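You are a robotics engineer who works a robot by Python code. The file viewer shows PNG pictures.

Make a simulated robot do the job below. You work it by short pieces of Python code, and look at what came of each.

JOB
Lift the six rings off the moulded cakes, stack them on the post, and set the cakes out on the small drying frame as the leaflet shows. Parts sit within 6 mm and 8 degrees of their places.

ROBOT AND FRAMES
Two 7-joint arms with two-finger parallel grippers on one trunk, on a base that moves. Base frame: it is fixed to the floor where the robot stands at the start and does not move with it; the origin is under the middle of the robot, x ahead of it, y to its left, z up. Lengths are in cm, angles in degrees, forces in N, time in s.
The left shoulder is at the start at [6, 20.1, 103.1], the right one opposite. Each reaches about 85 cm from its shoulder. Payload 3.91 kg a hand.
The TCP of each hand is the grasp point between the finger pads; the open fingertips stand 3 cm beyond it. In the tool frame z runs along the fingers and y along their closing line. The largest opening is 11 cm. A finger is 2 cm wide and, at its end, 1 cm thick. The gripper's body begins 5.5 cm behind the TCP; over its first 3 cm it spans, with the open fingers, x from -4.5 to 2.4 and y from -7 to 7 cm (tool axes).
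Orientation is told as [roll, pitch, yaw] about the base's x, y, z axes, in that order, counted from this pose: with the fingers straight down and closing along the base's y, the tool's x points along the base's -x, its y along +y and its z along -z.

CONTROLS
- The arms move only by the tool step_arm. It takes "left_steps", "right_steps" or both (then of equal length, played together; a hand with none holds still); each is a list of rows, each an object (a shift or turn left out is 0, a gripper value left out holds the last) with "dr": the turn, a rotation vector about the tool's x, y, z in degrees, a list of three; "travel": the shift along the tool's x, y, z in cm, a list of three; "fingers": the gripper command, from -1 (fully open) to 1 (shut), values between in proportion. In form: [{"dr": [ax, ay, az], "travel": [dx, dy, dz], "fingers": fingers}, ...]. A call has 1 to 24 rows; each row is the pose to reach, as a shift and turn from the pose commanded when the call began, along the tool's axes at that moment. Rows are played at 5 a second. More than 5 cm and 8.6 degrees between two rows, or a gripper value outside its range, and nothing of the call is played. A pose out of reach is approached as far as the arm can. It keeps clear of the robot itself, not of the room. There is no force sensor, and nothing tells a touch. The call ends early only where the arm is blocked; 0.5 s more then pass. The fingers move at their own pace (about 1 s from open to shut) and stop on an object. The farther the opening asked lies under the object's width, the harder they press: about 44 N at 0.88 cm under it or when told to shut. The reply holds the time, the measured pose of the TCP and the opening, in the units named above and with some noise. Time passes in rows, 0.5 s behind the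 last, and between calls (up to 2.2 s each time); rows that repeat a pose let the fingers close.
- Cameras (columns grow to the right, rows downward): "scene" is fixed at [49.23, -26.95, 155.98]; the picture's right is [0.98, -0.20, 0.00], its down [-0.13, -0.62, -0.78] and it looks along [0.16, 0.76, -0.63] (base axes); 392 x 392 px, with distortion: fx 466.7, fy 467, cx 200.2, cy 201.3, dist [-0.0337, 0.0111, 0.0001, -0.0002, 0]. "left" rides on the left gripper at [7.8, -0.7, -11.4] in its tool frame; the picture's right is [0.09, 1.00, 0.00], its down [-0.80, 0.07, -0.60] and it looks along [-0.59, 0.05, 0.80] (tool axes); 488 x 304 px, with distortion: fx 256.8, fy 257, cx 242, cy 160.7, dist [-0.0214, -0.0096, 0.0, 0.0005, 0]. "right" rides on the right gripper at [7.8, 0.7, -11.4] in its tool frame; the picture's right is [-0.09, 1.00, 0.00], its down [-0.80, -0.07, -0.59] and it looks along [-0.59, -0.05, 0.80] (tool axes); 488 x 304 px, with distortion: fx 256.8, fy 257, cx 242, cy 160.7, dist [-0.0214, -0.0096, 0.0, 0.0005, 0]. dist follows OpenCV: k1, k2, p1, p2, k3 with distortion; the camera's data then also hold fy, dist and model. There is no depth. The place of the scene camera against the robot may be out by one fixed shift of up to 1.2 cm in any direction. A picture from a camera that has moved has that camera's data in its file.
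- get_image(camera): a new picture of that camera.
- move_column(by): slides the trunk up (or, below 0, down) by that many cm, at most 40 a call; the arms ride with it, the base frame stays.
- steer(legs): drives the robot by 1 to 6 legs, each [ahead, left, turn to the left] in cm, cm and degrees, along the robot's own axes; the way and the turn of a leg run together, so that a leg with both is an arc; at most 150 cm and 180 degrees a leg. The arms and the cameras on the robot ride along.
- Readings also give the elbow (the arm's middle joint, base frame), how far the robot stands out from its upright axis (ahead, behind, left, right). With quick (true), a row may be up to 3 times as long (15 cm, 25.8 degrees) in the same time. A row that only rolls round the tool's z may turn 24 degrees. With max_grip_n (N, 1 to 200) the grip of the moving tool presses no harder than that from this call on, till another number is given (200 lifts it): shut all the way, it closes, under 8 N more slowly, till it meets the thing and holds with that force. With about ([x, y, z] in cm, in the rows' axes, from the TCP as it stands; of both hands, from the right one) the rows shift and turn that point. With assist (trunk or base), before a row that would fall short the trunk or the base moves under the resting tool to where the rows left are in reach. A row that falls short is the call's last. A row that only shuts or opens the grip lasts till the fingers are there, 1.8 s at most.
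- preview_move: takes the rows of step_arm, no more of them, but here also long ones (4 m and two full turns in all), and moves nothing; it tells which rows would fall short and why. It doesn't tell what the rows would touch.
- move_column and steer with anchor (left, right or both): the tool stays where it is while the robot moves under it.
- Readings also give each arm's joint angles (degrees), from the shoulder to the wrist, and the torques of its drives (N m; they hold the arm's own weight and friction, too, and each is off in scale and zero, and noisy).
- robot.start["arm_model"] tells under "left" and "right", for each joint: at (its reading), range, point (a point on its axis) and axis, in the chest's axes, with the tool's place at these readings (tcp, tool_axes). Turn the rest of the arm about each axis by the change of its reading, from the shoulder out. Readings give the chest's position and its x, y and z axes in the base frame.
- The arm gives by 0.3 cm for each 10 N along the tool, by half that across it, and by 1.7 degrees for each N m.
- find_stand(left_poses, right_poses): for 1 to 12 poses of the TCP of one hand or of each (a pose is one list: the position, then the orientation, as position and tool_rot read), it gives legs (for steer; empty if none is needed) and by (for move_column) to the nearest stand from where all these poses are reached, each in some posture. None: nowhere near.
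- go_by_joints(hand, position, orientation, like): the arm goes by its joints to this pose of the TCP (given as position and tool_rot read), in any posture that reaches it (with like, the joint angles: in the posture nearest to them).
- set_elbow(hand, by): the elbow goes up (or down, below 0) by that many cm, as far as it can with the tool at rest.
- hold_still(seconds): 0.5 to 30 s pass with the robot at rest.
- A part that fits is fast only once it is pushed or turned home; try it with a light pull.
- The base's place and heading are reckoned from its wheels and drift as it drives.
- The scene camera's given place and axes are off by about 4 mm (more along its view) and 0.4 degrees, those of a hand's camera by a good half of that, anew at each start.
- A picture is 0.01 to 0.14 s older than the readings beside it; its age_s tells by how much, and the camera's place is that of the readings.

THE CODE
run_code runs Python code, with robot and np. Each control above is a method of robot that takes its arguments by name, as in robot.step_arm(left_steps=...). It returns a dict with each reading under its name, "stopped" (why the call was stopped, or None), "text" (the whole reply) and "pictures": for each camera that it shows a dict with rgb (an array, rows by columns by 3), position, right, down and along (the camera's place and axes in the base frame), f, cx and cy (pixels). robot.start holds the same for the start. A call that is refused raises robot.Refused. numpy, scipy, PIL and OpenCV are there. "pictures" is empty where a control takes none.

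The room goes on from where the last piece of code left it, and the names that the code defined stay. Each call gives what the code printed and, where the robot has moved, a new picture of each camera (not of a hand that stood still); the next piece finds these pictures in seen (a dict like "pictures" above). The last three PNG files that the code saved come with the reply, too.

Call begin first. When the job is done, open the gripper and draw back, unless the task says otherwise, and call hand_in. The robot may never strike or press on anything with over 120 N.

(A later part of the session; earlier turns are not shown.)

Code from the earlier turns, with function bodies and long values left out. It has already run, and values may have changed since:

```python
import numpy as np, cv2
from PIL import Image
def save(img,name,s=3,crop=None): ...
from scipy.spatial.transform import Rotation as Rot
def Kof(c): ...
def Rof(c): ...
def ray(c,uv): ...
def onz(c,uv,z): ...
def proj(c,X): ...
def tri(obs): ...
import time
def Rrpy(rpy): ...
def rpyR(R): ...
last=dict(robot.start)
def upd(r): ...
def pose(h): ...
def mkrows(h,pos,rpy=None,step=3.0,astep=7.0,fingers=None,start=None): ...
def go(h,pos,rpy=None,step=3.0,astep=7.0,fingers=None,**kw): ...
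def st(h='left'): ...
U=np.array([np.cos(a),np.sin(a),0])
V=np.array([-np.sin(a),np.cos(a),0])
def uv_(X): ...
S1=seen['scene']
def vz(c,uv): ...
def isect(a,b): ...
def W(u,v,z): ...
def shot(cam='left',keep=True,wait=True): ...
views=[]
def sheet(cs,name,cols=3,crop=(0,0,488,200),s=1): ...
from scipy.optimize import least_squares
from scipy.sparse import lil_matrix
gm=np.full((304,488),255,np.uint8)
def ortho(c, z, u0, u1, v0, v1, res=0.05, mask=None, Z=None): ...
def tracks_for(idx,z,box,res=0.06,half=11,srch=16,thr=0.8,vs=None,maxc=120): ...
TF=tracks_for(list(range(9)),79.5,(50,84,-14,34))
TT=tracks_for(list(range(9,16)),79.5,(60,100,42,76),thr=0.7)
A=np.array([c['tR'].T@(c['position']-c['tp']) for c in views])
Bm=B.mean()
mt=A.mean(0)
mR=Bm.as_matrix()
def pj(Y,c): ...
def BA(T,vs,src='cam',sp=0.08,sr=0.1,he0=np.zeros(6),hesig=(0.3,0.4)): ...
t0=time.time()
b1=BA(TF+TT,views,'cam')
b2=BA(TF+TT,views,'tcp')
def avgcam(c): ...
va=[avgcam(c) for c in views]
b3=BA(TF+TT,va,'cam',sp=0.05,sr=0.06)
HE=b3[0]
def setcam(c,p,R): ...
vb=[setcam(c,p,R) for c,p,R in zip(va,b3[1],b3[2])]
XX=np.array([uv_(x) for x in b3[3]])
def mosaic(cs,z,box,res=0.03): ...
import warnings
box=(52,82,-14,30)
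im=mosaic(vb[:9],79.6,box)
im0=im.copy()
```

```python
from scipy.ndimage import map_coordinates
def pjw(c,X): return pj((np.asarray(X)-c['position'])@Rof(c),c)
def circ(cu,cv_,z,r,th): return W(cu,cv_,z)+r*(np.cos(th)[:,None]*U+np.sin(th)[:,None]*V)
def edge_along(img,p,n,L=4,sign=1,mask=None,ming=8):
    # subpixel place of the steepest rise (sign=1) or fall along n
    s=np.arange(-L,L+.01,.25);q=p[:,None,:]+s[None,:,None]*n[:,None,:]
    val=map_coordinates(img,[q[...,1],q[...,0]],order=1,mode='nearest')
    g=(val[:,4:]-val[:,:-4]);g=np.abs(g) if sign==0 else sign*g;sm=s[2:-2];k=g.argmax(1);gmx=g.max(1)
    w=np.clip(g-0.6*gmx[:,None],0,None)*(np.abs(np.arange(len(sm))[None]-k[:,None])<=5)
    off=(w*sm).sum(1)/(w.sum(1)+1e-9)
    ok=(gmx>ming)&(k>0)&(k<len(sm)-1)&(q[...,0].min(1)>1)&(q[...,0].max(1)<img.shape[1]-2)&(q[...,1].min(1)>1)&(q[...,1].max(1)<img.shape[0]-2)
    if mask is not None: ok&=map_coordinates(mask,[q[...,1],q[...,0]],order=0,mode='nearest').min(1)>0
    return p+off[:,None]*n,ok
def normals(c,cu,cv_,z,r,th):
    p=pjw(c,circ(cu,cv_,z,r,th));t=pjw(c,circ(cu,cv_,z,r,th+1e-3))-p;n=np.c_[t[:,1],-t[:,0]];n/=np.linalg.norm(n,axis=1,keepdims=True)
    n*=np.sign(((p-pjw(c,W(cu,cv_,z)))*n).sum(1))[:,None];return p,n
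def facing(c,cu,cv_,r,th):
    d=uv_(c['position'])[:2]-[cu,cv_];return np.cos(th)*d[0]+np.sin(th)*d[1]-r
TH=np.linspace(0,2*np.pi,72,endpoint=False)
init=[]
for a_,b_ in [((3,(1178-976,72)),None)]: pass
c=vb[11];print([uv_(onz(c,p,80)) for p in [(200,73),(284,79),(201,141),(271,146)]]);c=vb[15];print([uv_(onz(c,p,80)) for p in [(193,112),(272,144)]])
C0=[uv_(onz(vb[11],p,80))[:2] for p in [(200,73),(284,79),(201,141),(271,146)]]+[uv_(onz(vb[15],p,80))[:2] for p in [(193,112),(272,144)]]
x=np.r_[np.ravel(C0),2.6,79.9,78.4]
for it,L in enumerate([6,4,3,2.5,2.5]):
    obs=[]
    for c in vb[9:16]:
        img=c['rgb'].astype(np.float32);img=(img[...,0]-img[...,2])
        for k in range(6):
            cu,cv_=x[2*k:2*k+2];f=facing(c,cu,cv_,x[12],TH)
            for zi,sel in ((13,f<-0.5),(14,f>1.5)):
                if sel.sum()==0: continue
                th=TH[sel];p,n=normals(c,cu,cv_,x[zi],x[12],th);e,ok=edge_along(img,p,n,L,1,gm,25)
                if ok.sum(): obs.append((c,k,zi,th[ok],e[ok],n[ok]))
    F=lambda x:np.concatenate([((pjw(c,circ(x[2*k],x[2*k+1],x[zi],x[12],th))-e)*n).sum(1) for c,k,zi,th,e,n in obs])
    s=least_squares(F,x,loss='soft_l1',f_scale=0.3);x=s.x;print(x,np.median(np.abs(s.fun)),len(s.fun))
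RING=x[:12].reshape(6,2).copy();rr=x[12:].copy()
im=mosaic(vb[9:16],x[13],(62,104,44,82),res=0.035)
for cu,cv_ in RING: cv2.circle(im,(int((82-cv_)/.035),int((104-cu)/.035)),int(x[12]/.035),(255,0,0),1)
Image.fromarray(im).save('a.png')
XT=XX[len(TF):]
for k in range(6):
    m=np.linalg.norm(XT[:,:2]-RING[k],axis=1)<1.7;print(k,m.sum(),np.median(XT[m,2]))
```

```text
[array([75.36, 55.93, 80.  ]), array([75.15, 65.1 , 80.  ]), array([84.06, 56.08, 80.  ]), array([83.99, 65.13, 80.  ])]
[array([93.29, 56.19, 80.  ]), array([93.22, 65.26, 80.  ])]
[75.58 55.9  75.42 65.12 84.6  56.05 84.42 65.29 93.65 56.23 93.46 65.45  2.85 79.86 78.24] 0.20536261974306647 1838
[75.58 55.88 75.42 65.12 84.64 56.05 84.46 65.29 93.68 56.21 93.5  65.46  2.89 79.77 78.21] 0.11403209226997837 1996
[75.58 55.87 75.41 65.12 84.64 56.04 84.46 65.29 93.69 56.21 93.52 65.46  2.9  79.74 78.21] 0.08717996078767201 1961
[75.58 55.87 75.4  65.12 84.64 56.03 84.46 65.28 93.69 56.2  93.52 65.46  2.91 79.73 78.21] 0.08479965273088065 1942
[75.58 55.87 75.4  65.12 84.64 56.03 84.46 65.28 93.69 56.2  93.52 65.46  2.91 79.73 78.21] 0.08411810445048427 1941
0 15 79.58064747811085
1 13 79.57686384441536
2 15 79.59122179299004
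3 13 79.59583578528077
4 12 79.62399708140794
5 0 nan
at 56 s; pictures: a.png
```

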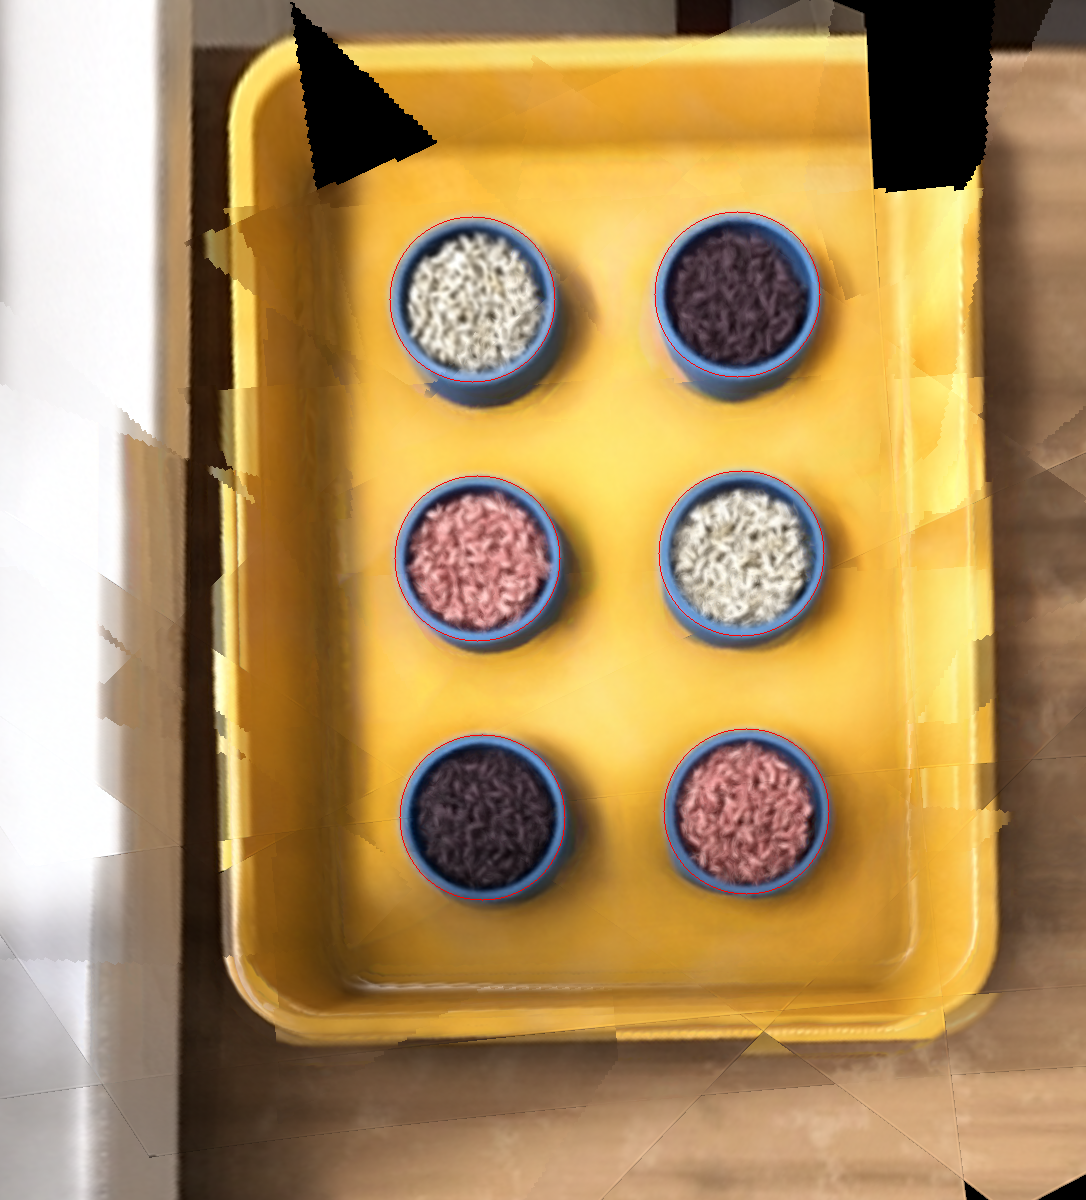

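```python
def overlay(c,curves,cen,hw=60,hh=60,s=4,pts=None):
    x0,y0=int(cen[0]-hw),int(cen[1]-hh)
    M=np.array([[s,0,-x0*s+(s-1)/2],[0,s,-y0*s+(s-1)/2]],float)
    im=cv2.warpAffine(np.ascontiguousarray(c['rgb']),M,(2*hw*s,2*hh*s),flags=cv2.INTER_CUBIC)
    cols=[(0,255,0),(0,255,255),(255,0,255),(255,255,0),(255,0,0),(0,0,255)]
    for k,X in enumerate(curves):
        for p in pjw(c,X)@M[:,:2].T+M[:,2]: cv2.circle(im,(int(round(p[0])),int(round(p[1]))),1,cols[k%6],-1)
    return im
def tile(ims,name,cols=3):
    ims=list(ims)
    while len(ims)%cols: ims.append(np.zeros_like(ims[0]))
    Image.fromarray(np.vstack([np.hstack(ims[i:i+cols]) for i in range(0,len(ims),cols)])).save(name)
X,e=tri([(vb[5],(199,128)),(vb[7],(213,89)),(vb[4],(175,168)),(vb[0],(36,117)),(vb[6],(215,170))]);print(uv_(X),e)
pu,pv,pz=uv_(X);T2=TH[::2]
tile([overlay(vb[i],[circ(pu,pv,pz,1.6,T2),circ(pu,pv,pz-1,2.2,T2),circ(pu,pv,80,2.2,T2)],pjw(vb[i],W(pu,pv,86))) for i in (0,1,4,5,6,7)],'a.png')
tile([overlay(vb[i],[],pjw(vb[i],W(pu,pv,86))) for i in (0,1,4,5,6,7)],'b.png')
```

```text
[67.75 -5.53 91.6 ] [array([ 1.1, -1. ]), array([ 0.6, -2.5]), array([-0.1,  3.6]), array([ 2.7, -0.2]), array([0.6, 0.4])]
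at 56 s; pictures: a.png, b.png
```

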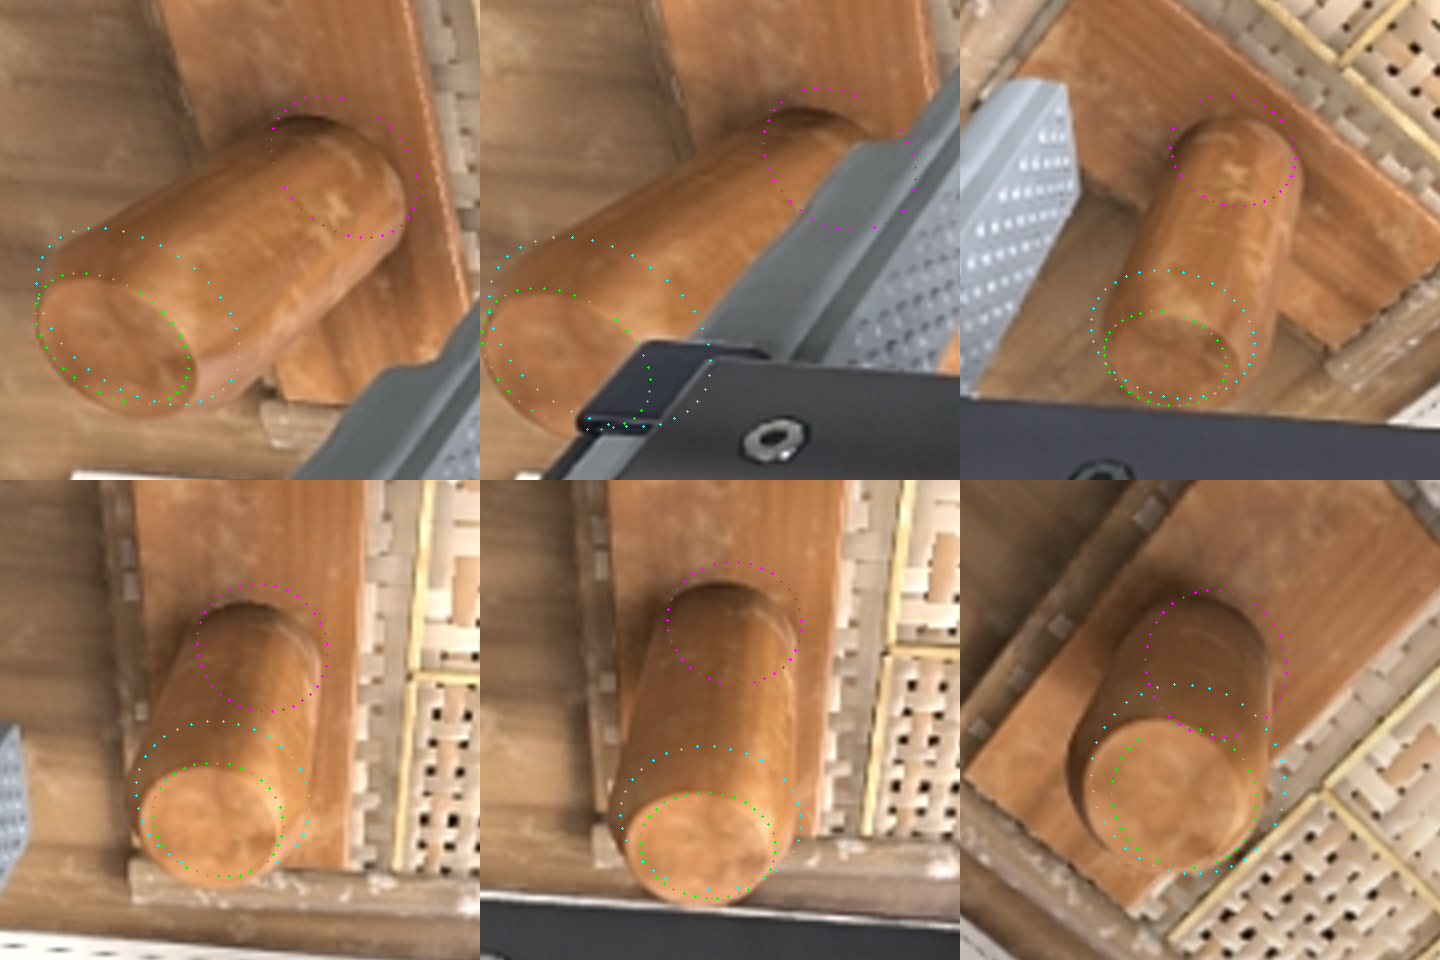

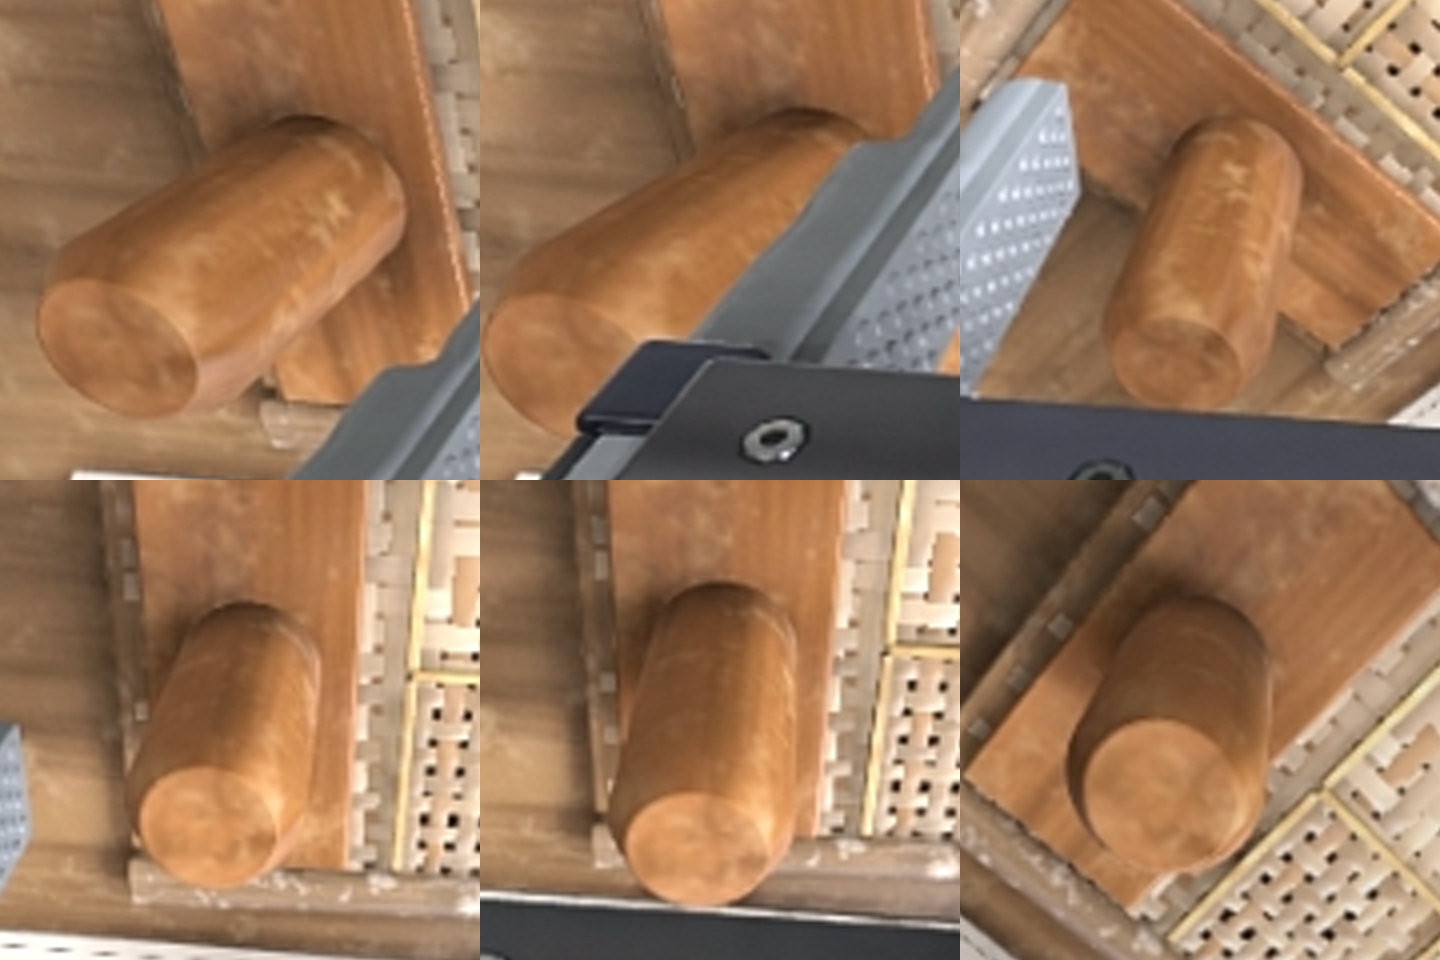

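```python
def back(i,p,cen,hw=60,hh=60,s=4): return np.array([(p[0]-(s-1)/2)/s+int(cen[0]-hw),(p[1]-(s-1)/2)/s+int(cen[1]-hh)])
ob=[(vb[i],back(i,p,pjw(vb[i],W(pu,pv,86)))) for i,p in [(0,(118,346)),(4,(214,363)),(5,(209,346)),(6,(218,369)),(7,(199,313))]]
X,e=tri(ob);print(uv_(X),e)
x=np.r_[uv_(X),1.7]
for L in (3,2.5,2.5):
    obs=[]
    for i in (0,1,4,5,6,7):
        c=vb[i];img=c['rgb'].astype(np.float32).mean(2)
        p,n=normals(c,x[0],x[1],x[2],x[3],TH);e,ok=edge_along(img,p,n,L,0,gm,8);obs.append((c,TH[ok],e[ok],n[ok]))
    F=lambda x:np.concatenate([((pjw(c,circ(*x,th))-e)*n).sum(1) for c,th,e,n in obs])
    s=least_squares(F,x,loss='soft_l1',f_scale=0.3);x=s.x;print(x,np.median(np.abs(s.fun)),len(s.fun))
POST=x.copy()
def sil(c,cu,cv_,r,zs):
    d=uv_(c['position'])[:2]-[cu,cv_];a0=np.arctan2(d[1],d[0]);da=np.arccos(r/np.linalg.norm(d))
    return [np.array([circ(cu,cv_,z,r,np.array([a0+sg*da]))[0] for z in zs]) for sg in (1,-1)]
zs=np.arange(82,89.6,.4);y=np.r_[POST[:2],2.3]
for L in (3,2.5,2.5):
    obs=[]
    for i in (0,1,4,5,6,7):
        c=vb[i];im=c['rgb'].astype(np.float32);img=im[...,0]/(im[...,2]+10)*60
        for k,Xs in enumerate(sil(c,*y,zs)):
            p=pjw(c,Xs);t=p[-1]-p[0];n=np.tile(np.array([t[1],-t[0]])/np.linalg.norm(t),(len(p),1));e,ok=edge_along(im.mean(2),p,n,L,0,gm,8);obs.append((c,k,ok,e,n))
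    F=lambda y:np.concatenate([(((pjw(c,sil(c,*y,zs)[k])-e)*n).sum(1))[ok] for c,k,ok,e,n in obs])
    s=least_squares(F,y,loss='soft_l1',f_scale=0.3);y=s.x;print(y,np.median(np.abs(s.fun)),len(s.fun))
PR=y[2];pu,pv,pz,pr=POST
tile([overlay(vb[i],[circ(pu,pv,pz,pr,T2),circ(pu,pv,pz-1.5,PR,T2),circ(pu,pv,80.4,PR,T2),np.vstack(sil(vb[i],pu,pv,PR,zs))],pjw(vb[i],W(pu,pv,86))) for i in (0,1,4,5,6,7)],'a.png')
save(S1['rgb'],'b.png',8,(180,290,300,392))
```

```text
[68.19 -5.85 91.1 ] [array([0.2, 0.2]), array([0.3, 0.2]), array([-0.3, -0. ]), array([-0.6, -0.4]), array([0.8, 0.5])]
[68.24 -5.84 91.23  1.73] 0.26806582299252313 312
[68.24 -5.83 91.23  1.73] 0.287171318250959 309
[68.24 -5.83 91.23  1.73] 0.2735677611284137 309
[68.26 -5.82  2.35] 0.14954133323932978 153
[68.26 -5.82  2.35] 0.13655649386663357 145
[68.26 -5.82  2.35] 0.1274727021431465 144
at 56 s; pictures: a.png, b.png
```

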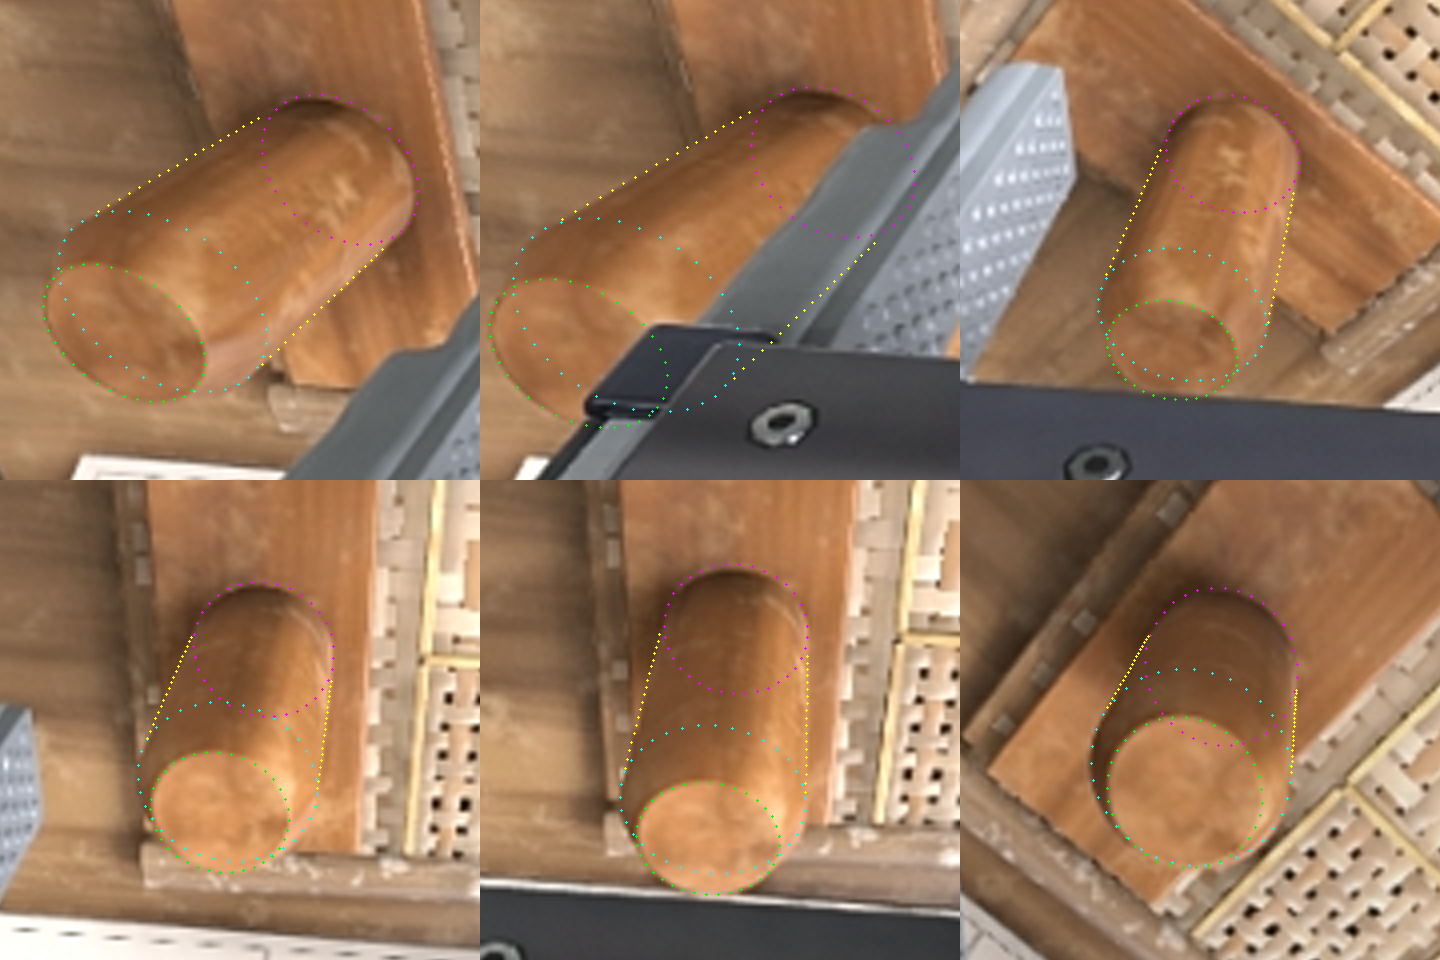

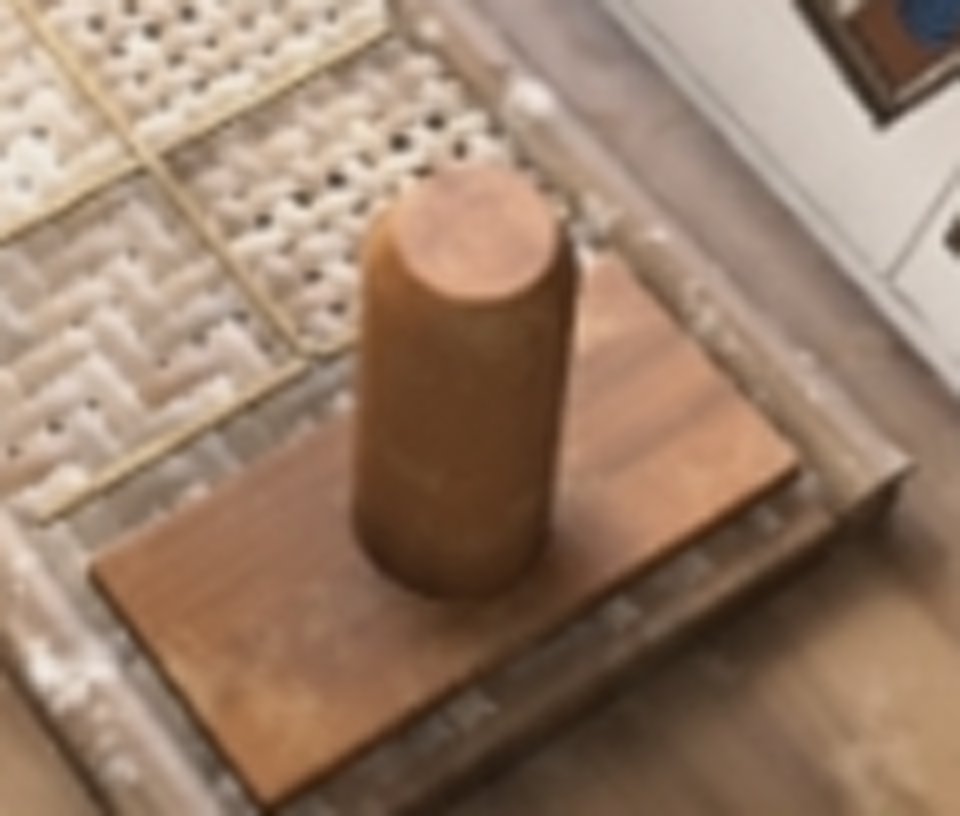

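```python
def toolcam(he=None):
    he=HE if he is None else he
    c=dict(views[0]);c['position']=mt+mR@he[:3];c['right'],c['down'],c['along']=(mR@Rot.from_rotvec(he[3:],degrees=True).as_matrix()).T;return c
for he in (np.zeros(6),HE):
    tc=toolcam(he);print(tc['position'])
    for a_,b_ in [((149.1,102.9),(329.4,117.9)),((152.9,129.6),(321.9,142.1))]:
        d1,d2=ray(tc,a_),ray(tc,b_)
        t=np.linalg.lstsq(np.c_[-d1,d2],[0,11.02,0],rcond=None)[0]
        print(tc['position']+t[0]*d1,tc['position']+t[1]*d2)
avg=np.median([v['rgb'] for v in views],0).astype(np.uint8)
tile([cv2.resize(avg[85:205,50:170],None,fx=6,fy=6,interpolation=cv2.INTER_CUBIC),cv2.resize(avg[85:205,305:425],None,fx=6,fy=6,interpolation=cv2.INTER_CUBIC)],'a.png',2)
```

```text
[  7.76  -0.69 -11.42]
[ 0.99 -5.67  2.93] [0.96 5.35 2.92]
[-0.84 -5.65  2.92] [-0.83  5.37  2.93]
[  7.95  -0.64 -11.68]
[ 1.1  -5.54  2.63] [1.09 5.48 2.63]
[-0.72 -5.52  2.61] [-0.69  5.5   2.63]
at 56 s; pictures: a.png
```

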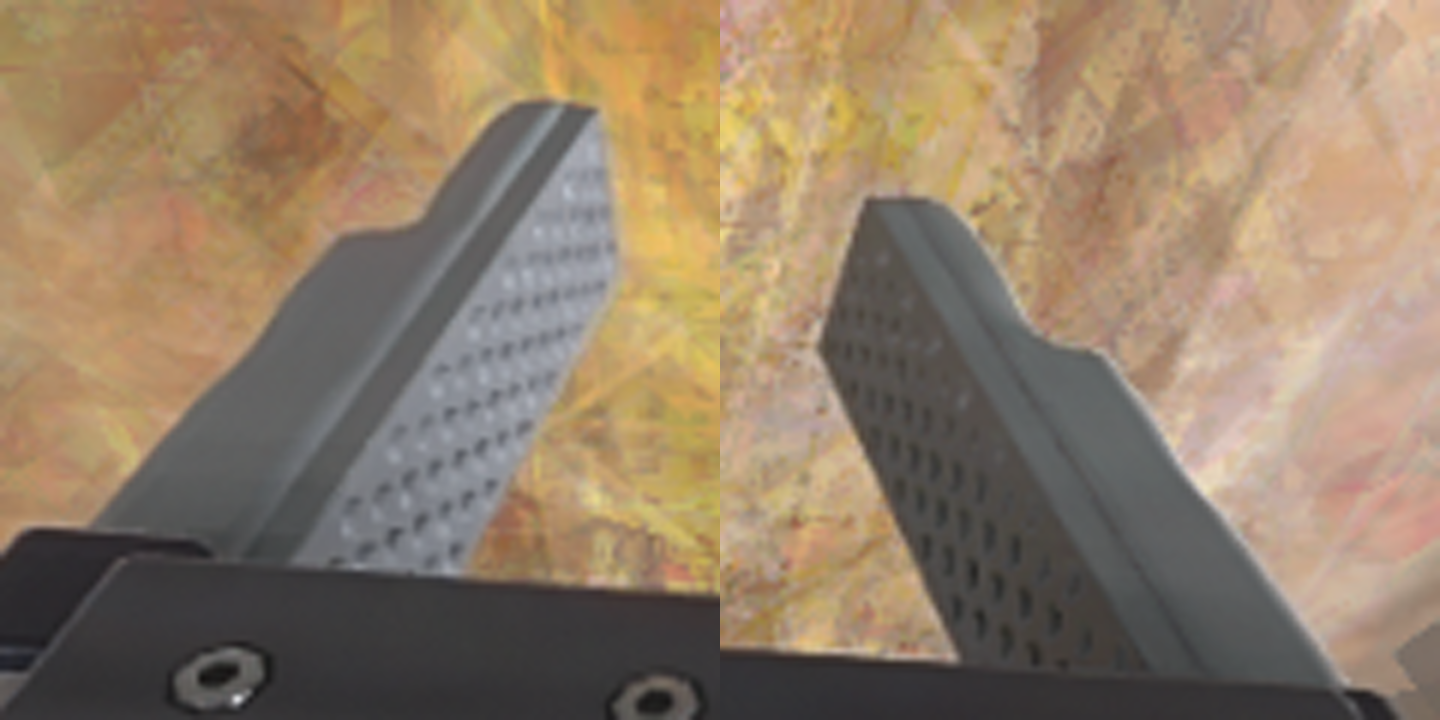

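```python
r=go('left',W(75,45,100),[0,0,60])
n1=len(views)
plan=[(W(66,18,96),[0,20,100]),(W(68,16,93),[0,35,110]),(W(68,6,98),[0,36,110]),(W(68,-3,99),[0,36,110]),(W(68,8,100),[0,-15,100]),(W(64,10,96),[25,5,20]),(W(64,14,96),[-25,5,20])]
for p,o in plan:
    pv_=robot.preview_move(left_steps=mkrows('left',p,o,step=1000,astep=1000))['text']
    if 'every row is in reach' not in pv_: print(pv_);continue
    r=go('left',p,o,astep=8)
    if r['stopped']: break
    c=shot(); st()
sheet(views[n1:],'sheet.png')
```

```text
left [55.91, 39.39, 96.12] [0.3, 20.1, 100.1] open 11.02 q [-3.9, 14.9, -18.6, 108.9, 5.6, 45.1, 106.5] t 61.7
left [58.58, 38.09, 92.85] [0.2, 35.1, 110.6] open 11.02 q [11.1, 18.9, -9.8, 112.9, 33.3, 31.2, 85.6] t 63.2
left [61.95, 28.61, 98.21] [-0.2, 35.9, 109.7] open 11.02 q [-5.6, 23.7, -13.0, 100.6, 24.7, 34.1, 107.7] t 64.9
left [65.26, 20.14, 98.9] [0.4, 36.0, 110.0] open 11.02 q [-13.4, 34.7, -14.6, 86.1, 22.9, 36.7, 118.4] t 66.5
left [60.98, 30.73, 100.03] [-0.3, -15.2, 100.6] open 11.02 q [-30.6, 42.5, -34.5, 73.7, -9.5, 80.0, 131.6] t 68.9
left [56.79, 30.89, 95.8] [25.1, 5.2, 19.6] open 11.02 q [-19.9, 44.4, -15.4, 76.6, -19.0, 87.3, 59.7] t 72.0
left [55.56, 35.13, 96.11] [-25.4, 4.9, 19.8] open 11.02 q [3.4, 15.9, -5.8, 110.3, 8.1, 39.9, 29.5] t 74.4
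at 74 s; pictures: scene, left, sheet.png
```

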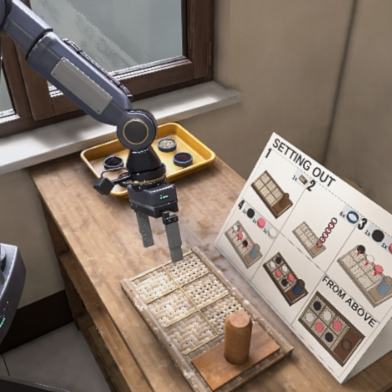

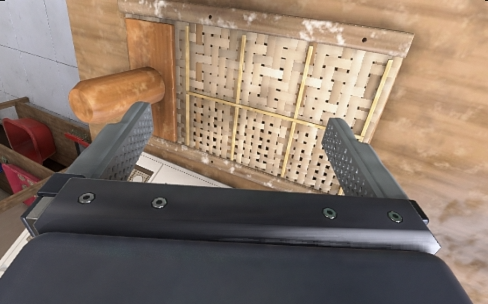

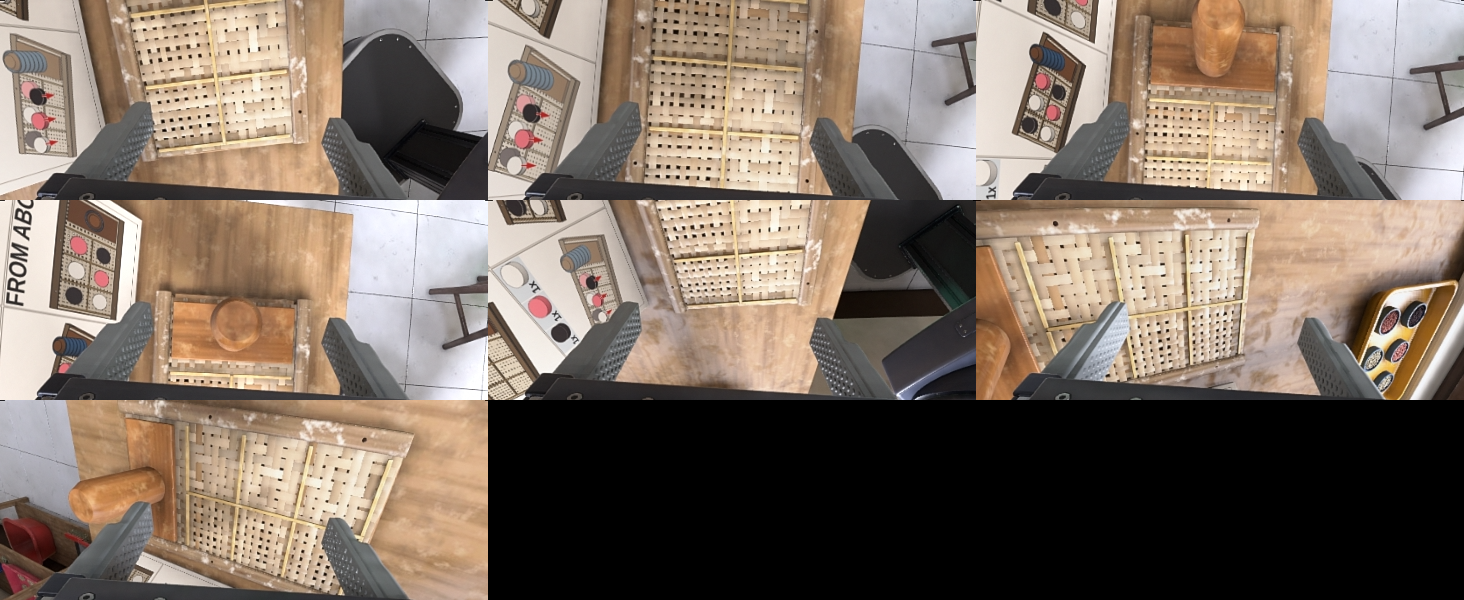

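```python
def applyHE(c,he=None):
    he=HE if he is None else he
    c=avgcam(c);R=Rof(c)
    return setcam(c,c['position']+R@he[:3],R@Rot.from_rotvec(he[3:],degrees=True).as_matrix())
vc=[applyHE(c) for c in views]
TF=tracks_for(list(range(9))+list(range(16,23)),79.8,(50,84,-14,34),vs=vc)
va=[avgcam(c) for c in views]
b4=BA(TF+TT,va,'cam',sp=0.05,sr=0.06);print(b4[4])
he=b4[0];tc=toolcam(he);print(tc['position'])
for a_,b_ in [((149.1,102.9),(329.4,117.9)),((152.9,129.6),(321.9,142.1))]:
    d1,d2=ray(tc,a_),ray(tc,b_)
    t=np.linalg.lstsq(np.c_[-d1,d2],[0,11.02,0],rcond=None)[0]
    print(tc['position']+t[0]*d1,tc['position']+t[1]*d2)
XX=np.array([uv_(x) for x in b4[3]]);print(np.percentile(XX[:len(TF),2],[2,10,25,50,75]),np.median(XX[len(TF):,2]))
```

```text
cam he [ 0.09  0.02 -0.29 -0.25  0.24 -0.1 ] sd [0.02 0.03 0.05 0.03 0.04 0.06] med err 0.11147091023388384 per-view rms [0.03 0.04 0.04 0.03 0.02 0.04]
[[ 0.02 -0.09  0.02 -0.04 -0.03 -0.04]
 [ 0.02  0.05 -0.03  0.01 -0.01  0.02]
 [-0.03  0.04 -0.02 -0.03  0.03  0.01]
 [ 0.01  0.02 -0.02 -0.02  0.02  0.01]
 [-0.03  0.01  0.03  0.03  0.02  0.  ]
 [-0.01  0.06 -0.1   0.03 -0.02  0.01]
 [ 0.04 -0.03  0.02  0.03  0.03  0.03]
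 [-0.   -0.02  0.01  0.06  0.   -0.04]
 [ 0.02  0.01 -0.02 -0.03 -0.03  0.03]
 [ 0.01  0.03 -0.05  0.01  0.01 -0.02]
 [ 0.03  0.    0.05  0.   -0.03  0.04]
 [-0.02  0.05 -0.01  0.03  0.    0.06]
 [ 0.04 -0.01 -0.03 -0.01  0.01 -0.06]
 [-0.02 -0.05  0.03 -0.02 -0.01 -0.05]
 [-0.03 -0.02  0.03 -0.01  0.01  0.02]
 [-0.    0.   -0.01 -0.   -0.    0.01]
 [ 0.01  0.04 -0.02  0.04 -0.02  0.06]
 [-0.06  0.    0.05 -0.04  0.02 -0.03]
 [-0.03 -0.05  0.02 -0.01  0.01 -0.02]
 [-0.01  0.01 -0.02  0.02  0.   -0.05]
 [ 0.02 -0.04  0.05 -0.05  0.04 -0.05]
 [ 0.05  0.03  0.02  0.01 -0.06  0.02]
 [-0.01 -0.04 -0.01 -0.01  0.02  0.  ]]
[  7.93  -0.62 -11.66]
[ 1.08 -5.52  2.65] [1.08 5.5  2.65]
[-0.74 -5.49  2.63] [-0.71  5.53  2.65]
[77.89 79.24 79.71 79.77 80.08] 79.58719922990967
at 74 s; pictures: none, as the robot has not moved
```

```python
HE=he;vb=[setcam(c,p,R) for c,p,R in zip(va,b4[1],b4[2])]
ims=[]
for z in (80.5,81.5,82.5):
    O=[ortho(c,z,62,104,44,82,res=0.08,mask=gm) for c in vb[9:16]]
    s_=np.array([np.where(o[1][...,None]>0,o[0].astype(np.float32),np.nan) for o in O]);ims.append(np.nan_to_num(np.nanmean(s_,0)).astype(np.uint8))
for z in (83.5,85,86.5):
    O=[ortho(c,z,62,104,44,82,res=0.08,mask=gm) for c in vb[9:16]]
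    s_=np.array([np.where(o[1][...,None]>0,o[0].astype(np.float32),np.nan) for o in O]);ims.append(np.nan_to_num(np.nanmean(s_,0)).astype(np.uint8))
tile(ims,'a.png')
```

```text
at 74 s; pictures: a.png
```

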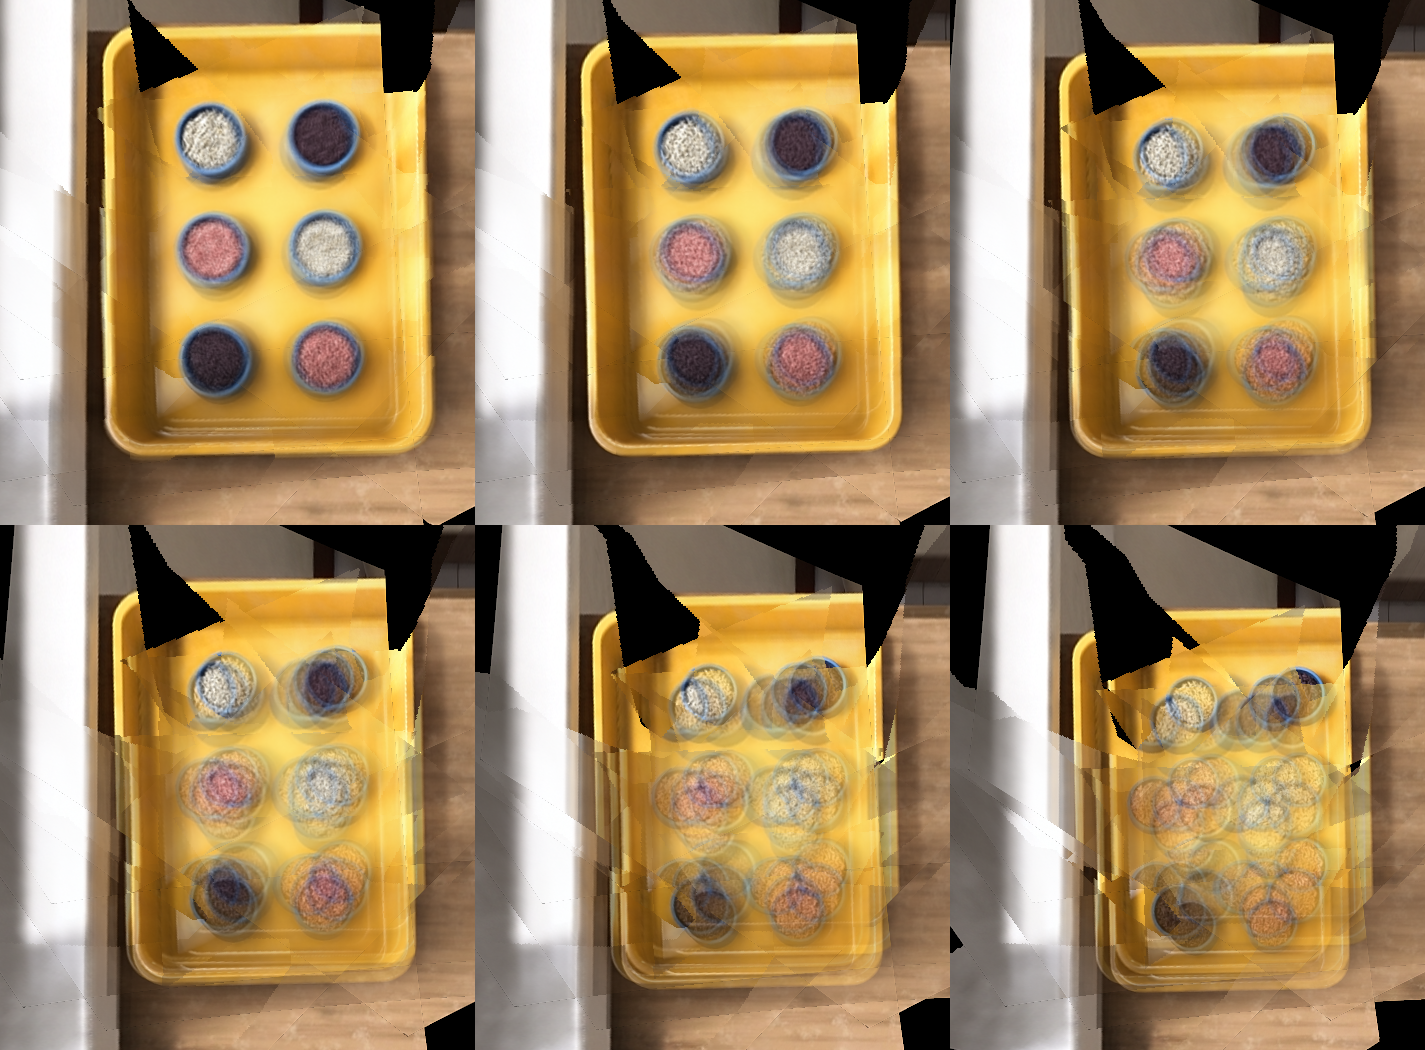

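```python
CMD={}
def go(h,pos,rpy=None,step=3.0,astep=7.0,fingers=None,settle=0,**kw):
    for it in range(8):
        pm,Rm=pose(h);start=(pm,Rm)
        if h in CMD:
            pc,Rc=CMD[h];dv=Rot.from_matrix(Rc.T@Rm).as_rotvec(degrees=True)
            if np.linalg.norm(pm-pc)<0.45 and np.linalg.norm(dv)<1.5:
                start=(pc+0.25*(pm-pc),Rc@Rot.from_rotvec(0.25*dv,degrees=True).as_matrix())
            else: print('note: measured differs from commanded',pm-pc,dv)
        rows=mkrows(h,pos,rpy,step,astep,fingers,start);n=len(rows)
        rows=(rows+[rows[-1]]*settle)[:24]
        r=upd(robot.step_arm(**{h+'_steps':rows},**kw))
        CMD[h]=(start[0]+start[1]@rows[-1]['travel'],start[1]@Rot.from_rotvec(rows[-1]['dr'],degrees=True).as_matrix())
        if r.get('stopped'):
            CMD.pop(h);raise RuntimeError('stopped: '+r['text'])
        if n<=24: break
    err=pose(h)[0]-np.array(pos)
    if np.linalg.norm(err)>0.45: print('OFF by',err,r['text'][:400])
    return r
def fg(w): return float(1-2*w/11.)
def grip(w,n=2,force=None,h='left'):
    kw={} if force is None else {'max_grip_n':force}
    r=upd(robot.step_arm(**{h+'_steps':[{'fingers':fg(w)}]*n},**kw));return last[h+'_opening']
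def su(h='left'): print(h,uv_(pose(h)[0]),last[h+'_tool_rot'],'open',last[h+'_opening'],'q',last[h+'_joint angles'],'t',last['t'])
def ydir(yaw): return np.array([np.cos(np.radians(yaw)),np.sin(np.radians(yaw)),0])
go('left',W(68,25,100),[0,0,60])
go('left',W(76,48,97),[0,20,130])
for yaw in (170,185,200):
    rows=mkrows('left',W(92.3,56.2,90),[0,40,yaw],step=1000,astep=1000)+mkrows('left',W(92.3,56.2,81),[0,40,yaw],step=1000,astep=1000)
    print(yaw,robot.preview_move(left_steps=rows)['text'])
su()
```

```text
170 every row is in reach
185 every row is in reach
200 every row is in reach
left [75.83 48.13 97.01] [0.1, 20.2, 130.2] open 11.02 q [24.9, 10.2, -41.3, 97.2, 21.8, 58.6, 79.0] t 79.5
at 79 s; pictures: scene, left
```

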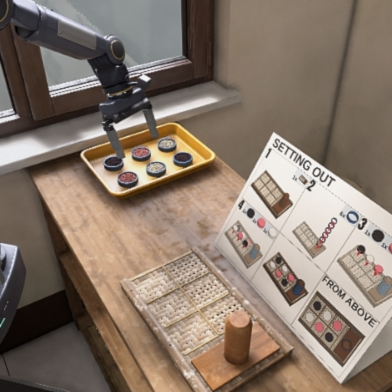

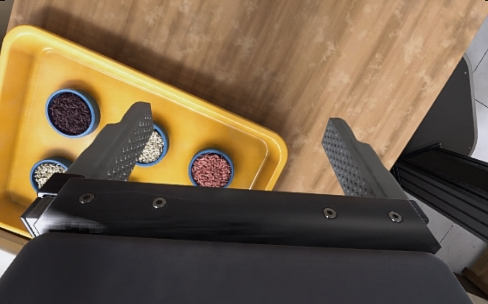

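```python
def cshot():
    return applyHE(shot(keep=False))
RO,RH,ZF=2.905,1.52,78.21
def fitring(c,cu,cv_,zb=ZF,mask=None,Ls=(6,4,2.5,2.5)):
    x=np.array([cu,cv_],float);img=c['rgb'].astype(np.float32);img=img[...,0]-img[...,2]
    for L in Ls:
        obs=[];f=facing(c,x[0],x[1],RO,TH)
        for z,sel in ((zb+RH,f<0),(zb,f>=0)):
            if sel.sum()==0: continue
            th=TH[sel];p,n=normals(c,x[0],x[1],z,RO,th);e,ok=edge_along(img,p,n,L,1,mask,25)
            if ok.sum(): obs.append((z,th[ok],e[ok],n[ok]))
        s=least_squares(lambda x:np.concatenate([((pjw(c,circ(x[0],x[1],z,RO,th))-e)*n).sum(1) for z,th,e,n in obs]),x,loss='soft_l1',f_scale=0.3);x=s.x
    return x,round(float(np.median(np.abs(s.fun))),2),len(s.fun)
def ringtcp(cuv,zb,yaw,pitch):
    if pitch==0: return W(cuv[0],cuv[1],zb+3.05)+0.18*ydir(yaw)
    return W(cuv[0],cuv[1],zb+2.8)+1.35*ydir(yaw)
k=4;yaw=190
go('left',ringtcp(RING[k],ZF+12,yaw,40),[0,35,170],fingers=fg(7.3))
go('left',ringtcp(RING[k],ZF+4.5,yaw,40),[0,40,yaw],step=2);su()
c=cshot();f=fitring(c,*RING[k]);print(RING[k],f)
Image.fromarray(overlay(c,[circ(*RING[k],ZF+RH,RO,TH)],(244,110),160,110,4)).save('a.png')
```

```text
left [92.33 56.44 85.52] [-0.3, 39.8, -170.2] open 7.3 q [46.9, 35.9, -29.5, 85.2, 80.1, 27.5, 82.2] t 82.7
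[93.69 56.2 ] (array([93.59, 56.21]), 0.06, 72)
at 83 s; pictures: scene, left, a.png
```

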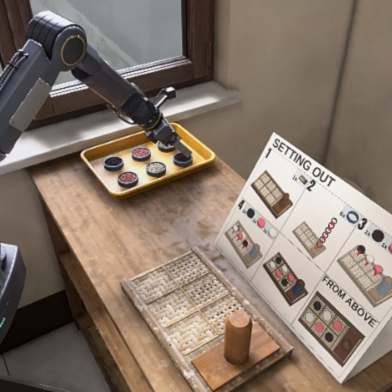

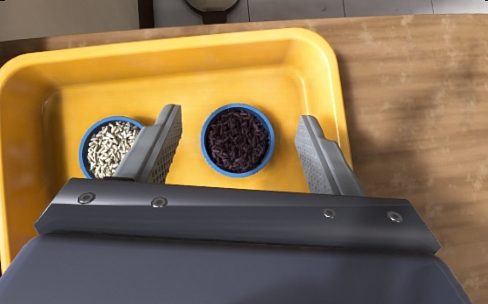

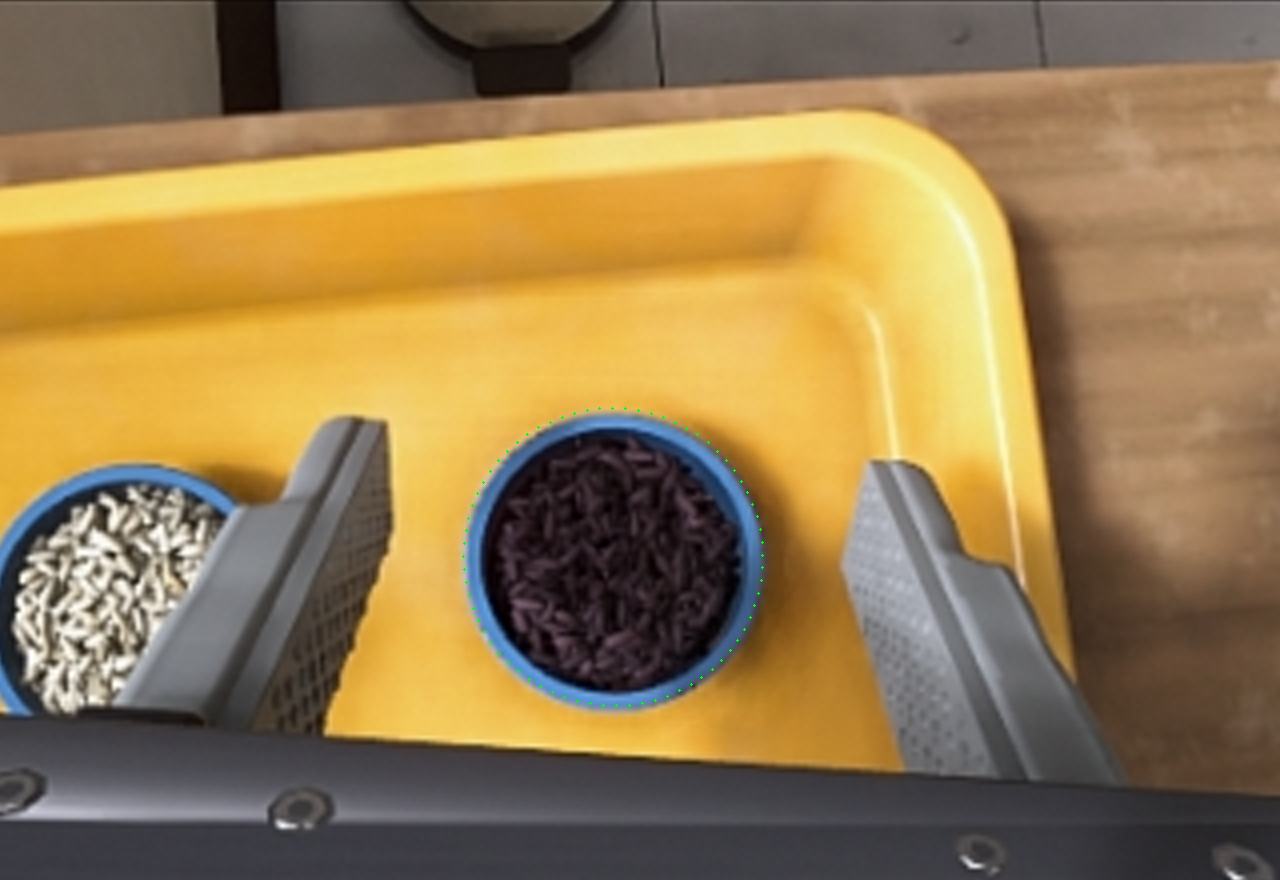

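```python
cuv=(RING[k]+f[0])/2
go('left',ringtcp(cuv,ZF+1.5,yaw,40),[0,40,yaw],step=1.0)
go('left',ringtcp(cuv,ZF,yaw,40),[0,40,yaw],step=0.5);su()
c=cshot();f=fitring(c,*RING[k]);print(RING[k],f)
Image.fromarray(overlay(c,[circ(*f[0],ZF+RH,RO,TH)],(244,110),160,110,4)).save('a.png')
print('ring in tool',c['tR'].T@(W(*f[0],ZF+RH/2)-c['tp']))
```

```text
left [92.06 56.41 81.22] [-0.1, 40.3, -169.9] open 7.3 q [51.3, 40.8, -24.8, 84.6, 90.2, 26.1, 70.9] t 85.8
[93.69 56.2 ] (array([93.61, 56.22]), 0.15, 70)
ring in tool [-0.25 -0.07  2.73]
at 86 s; pictures: scene, left, a.png
```

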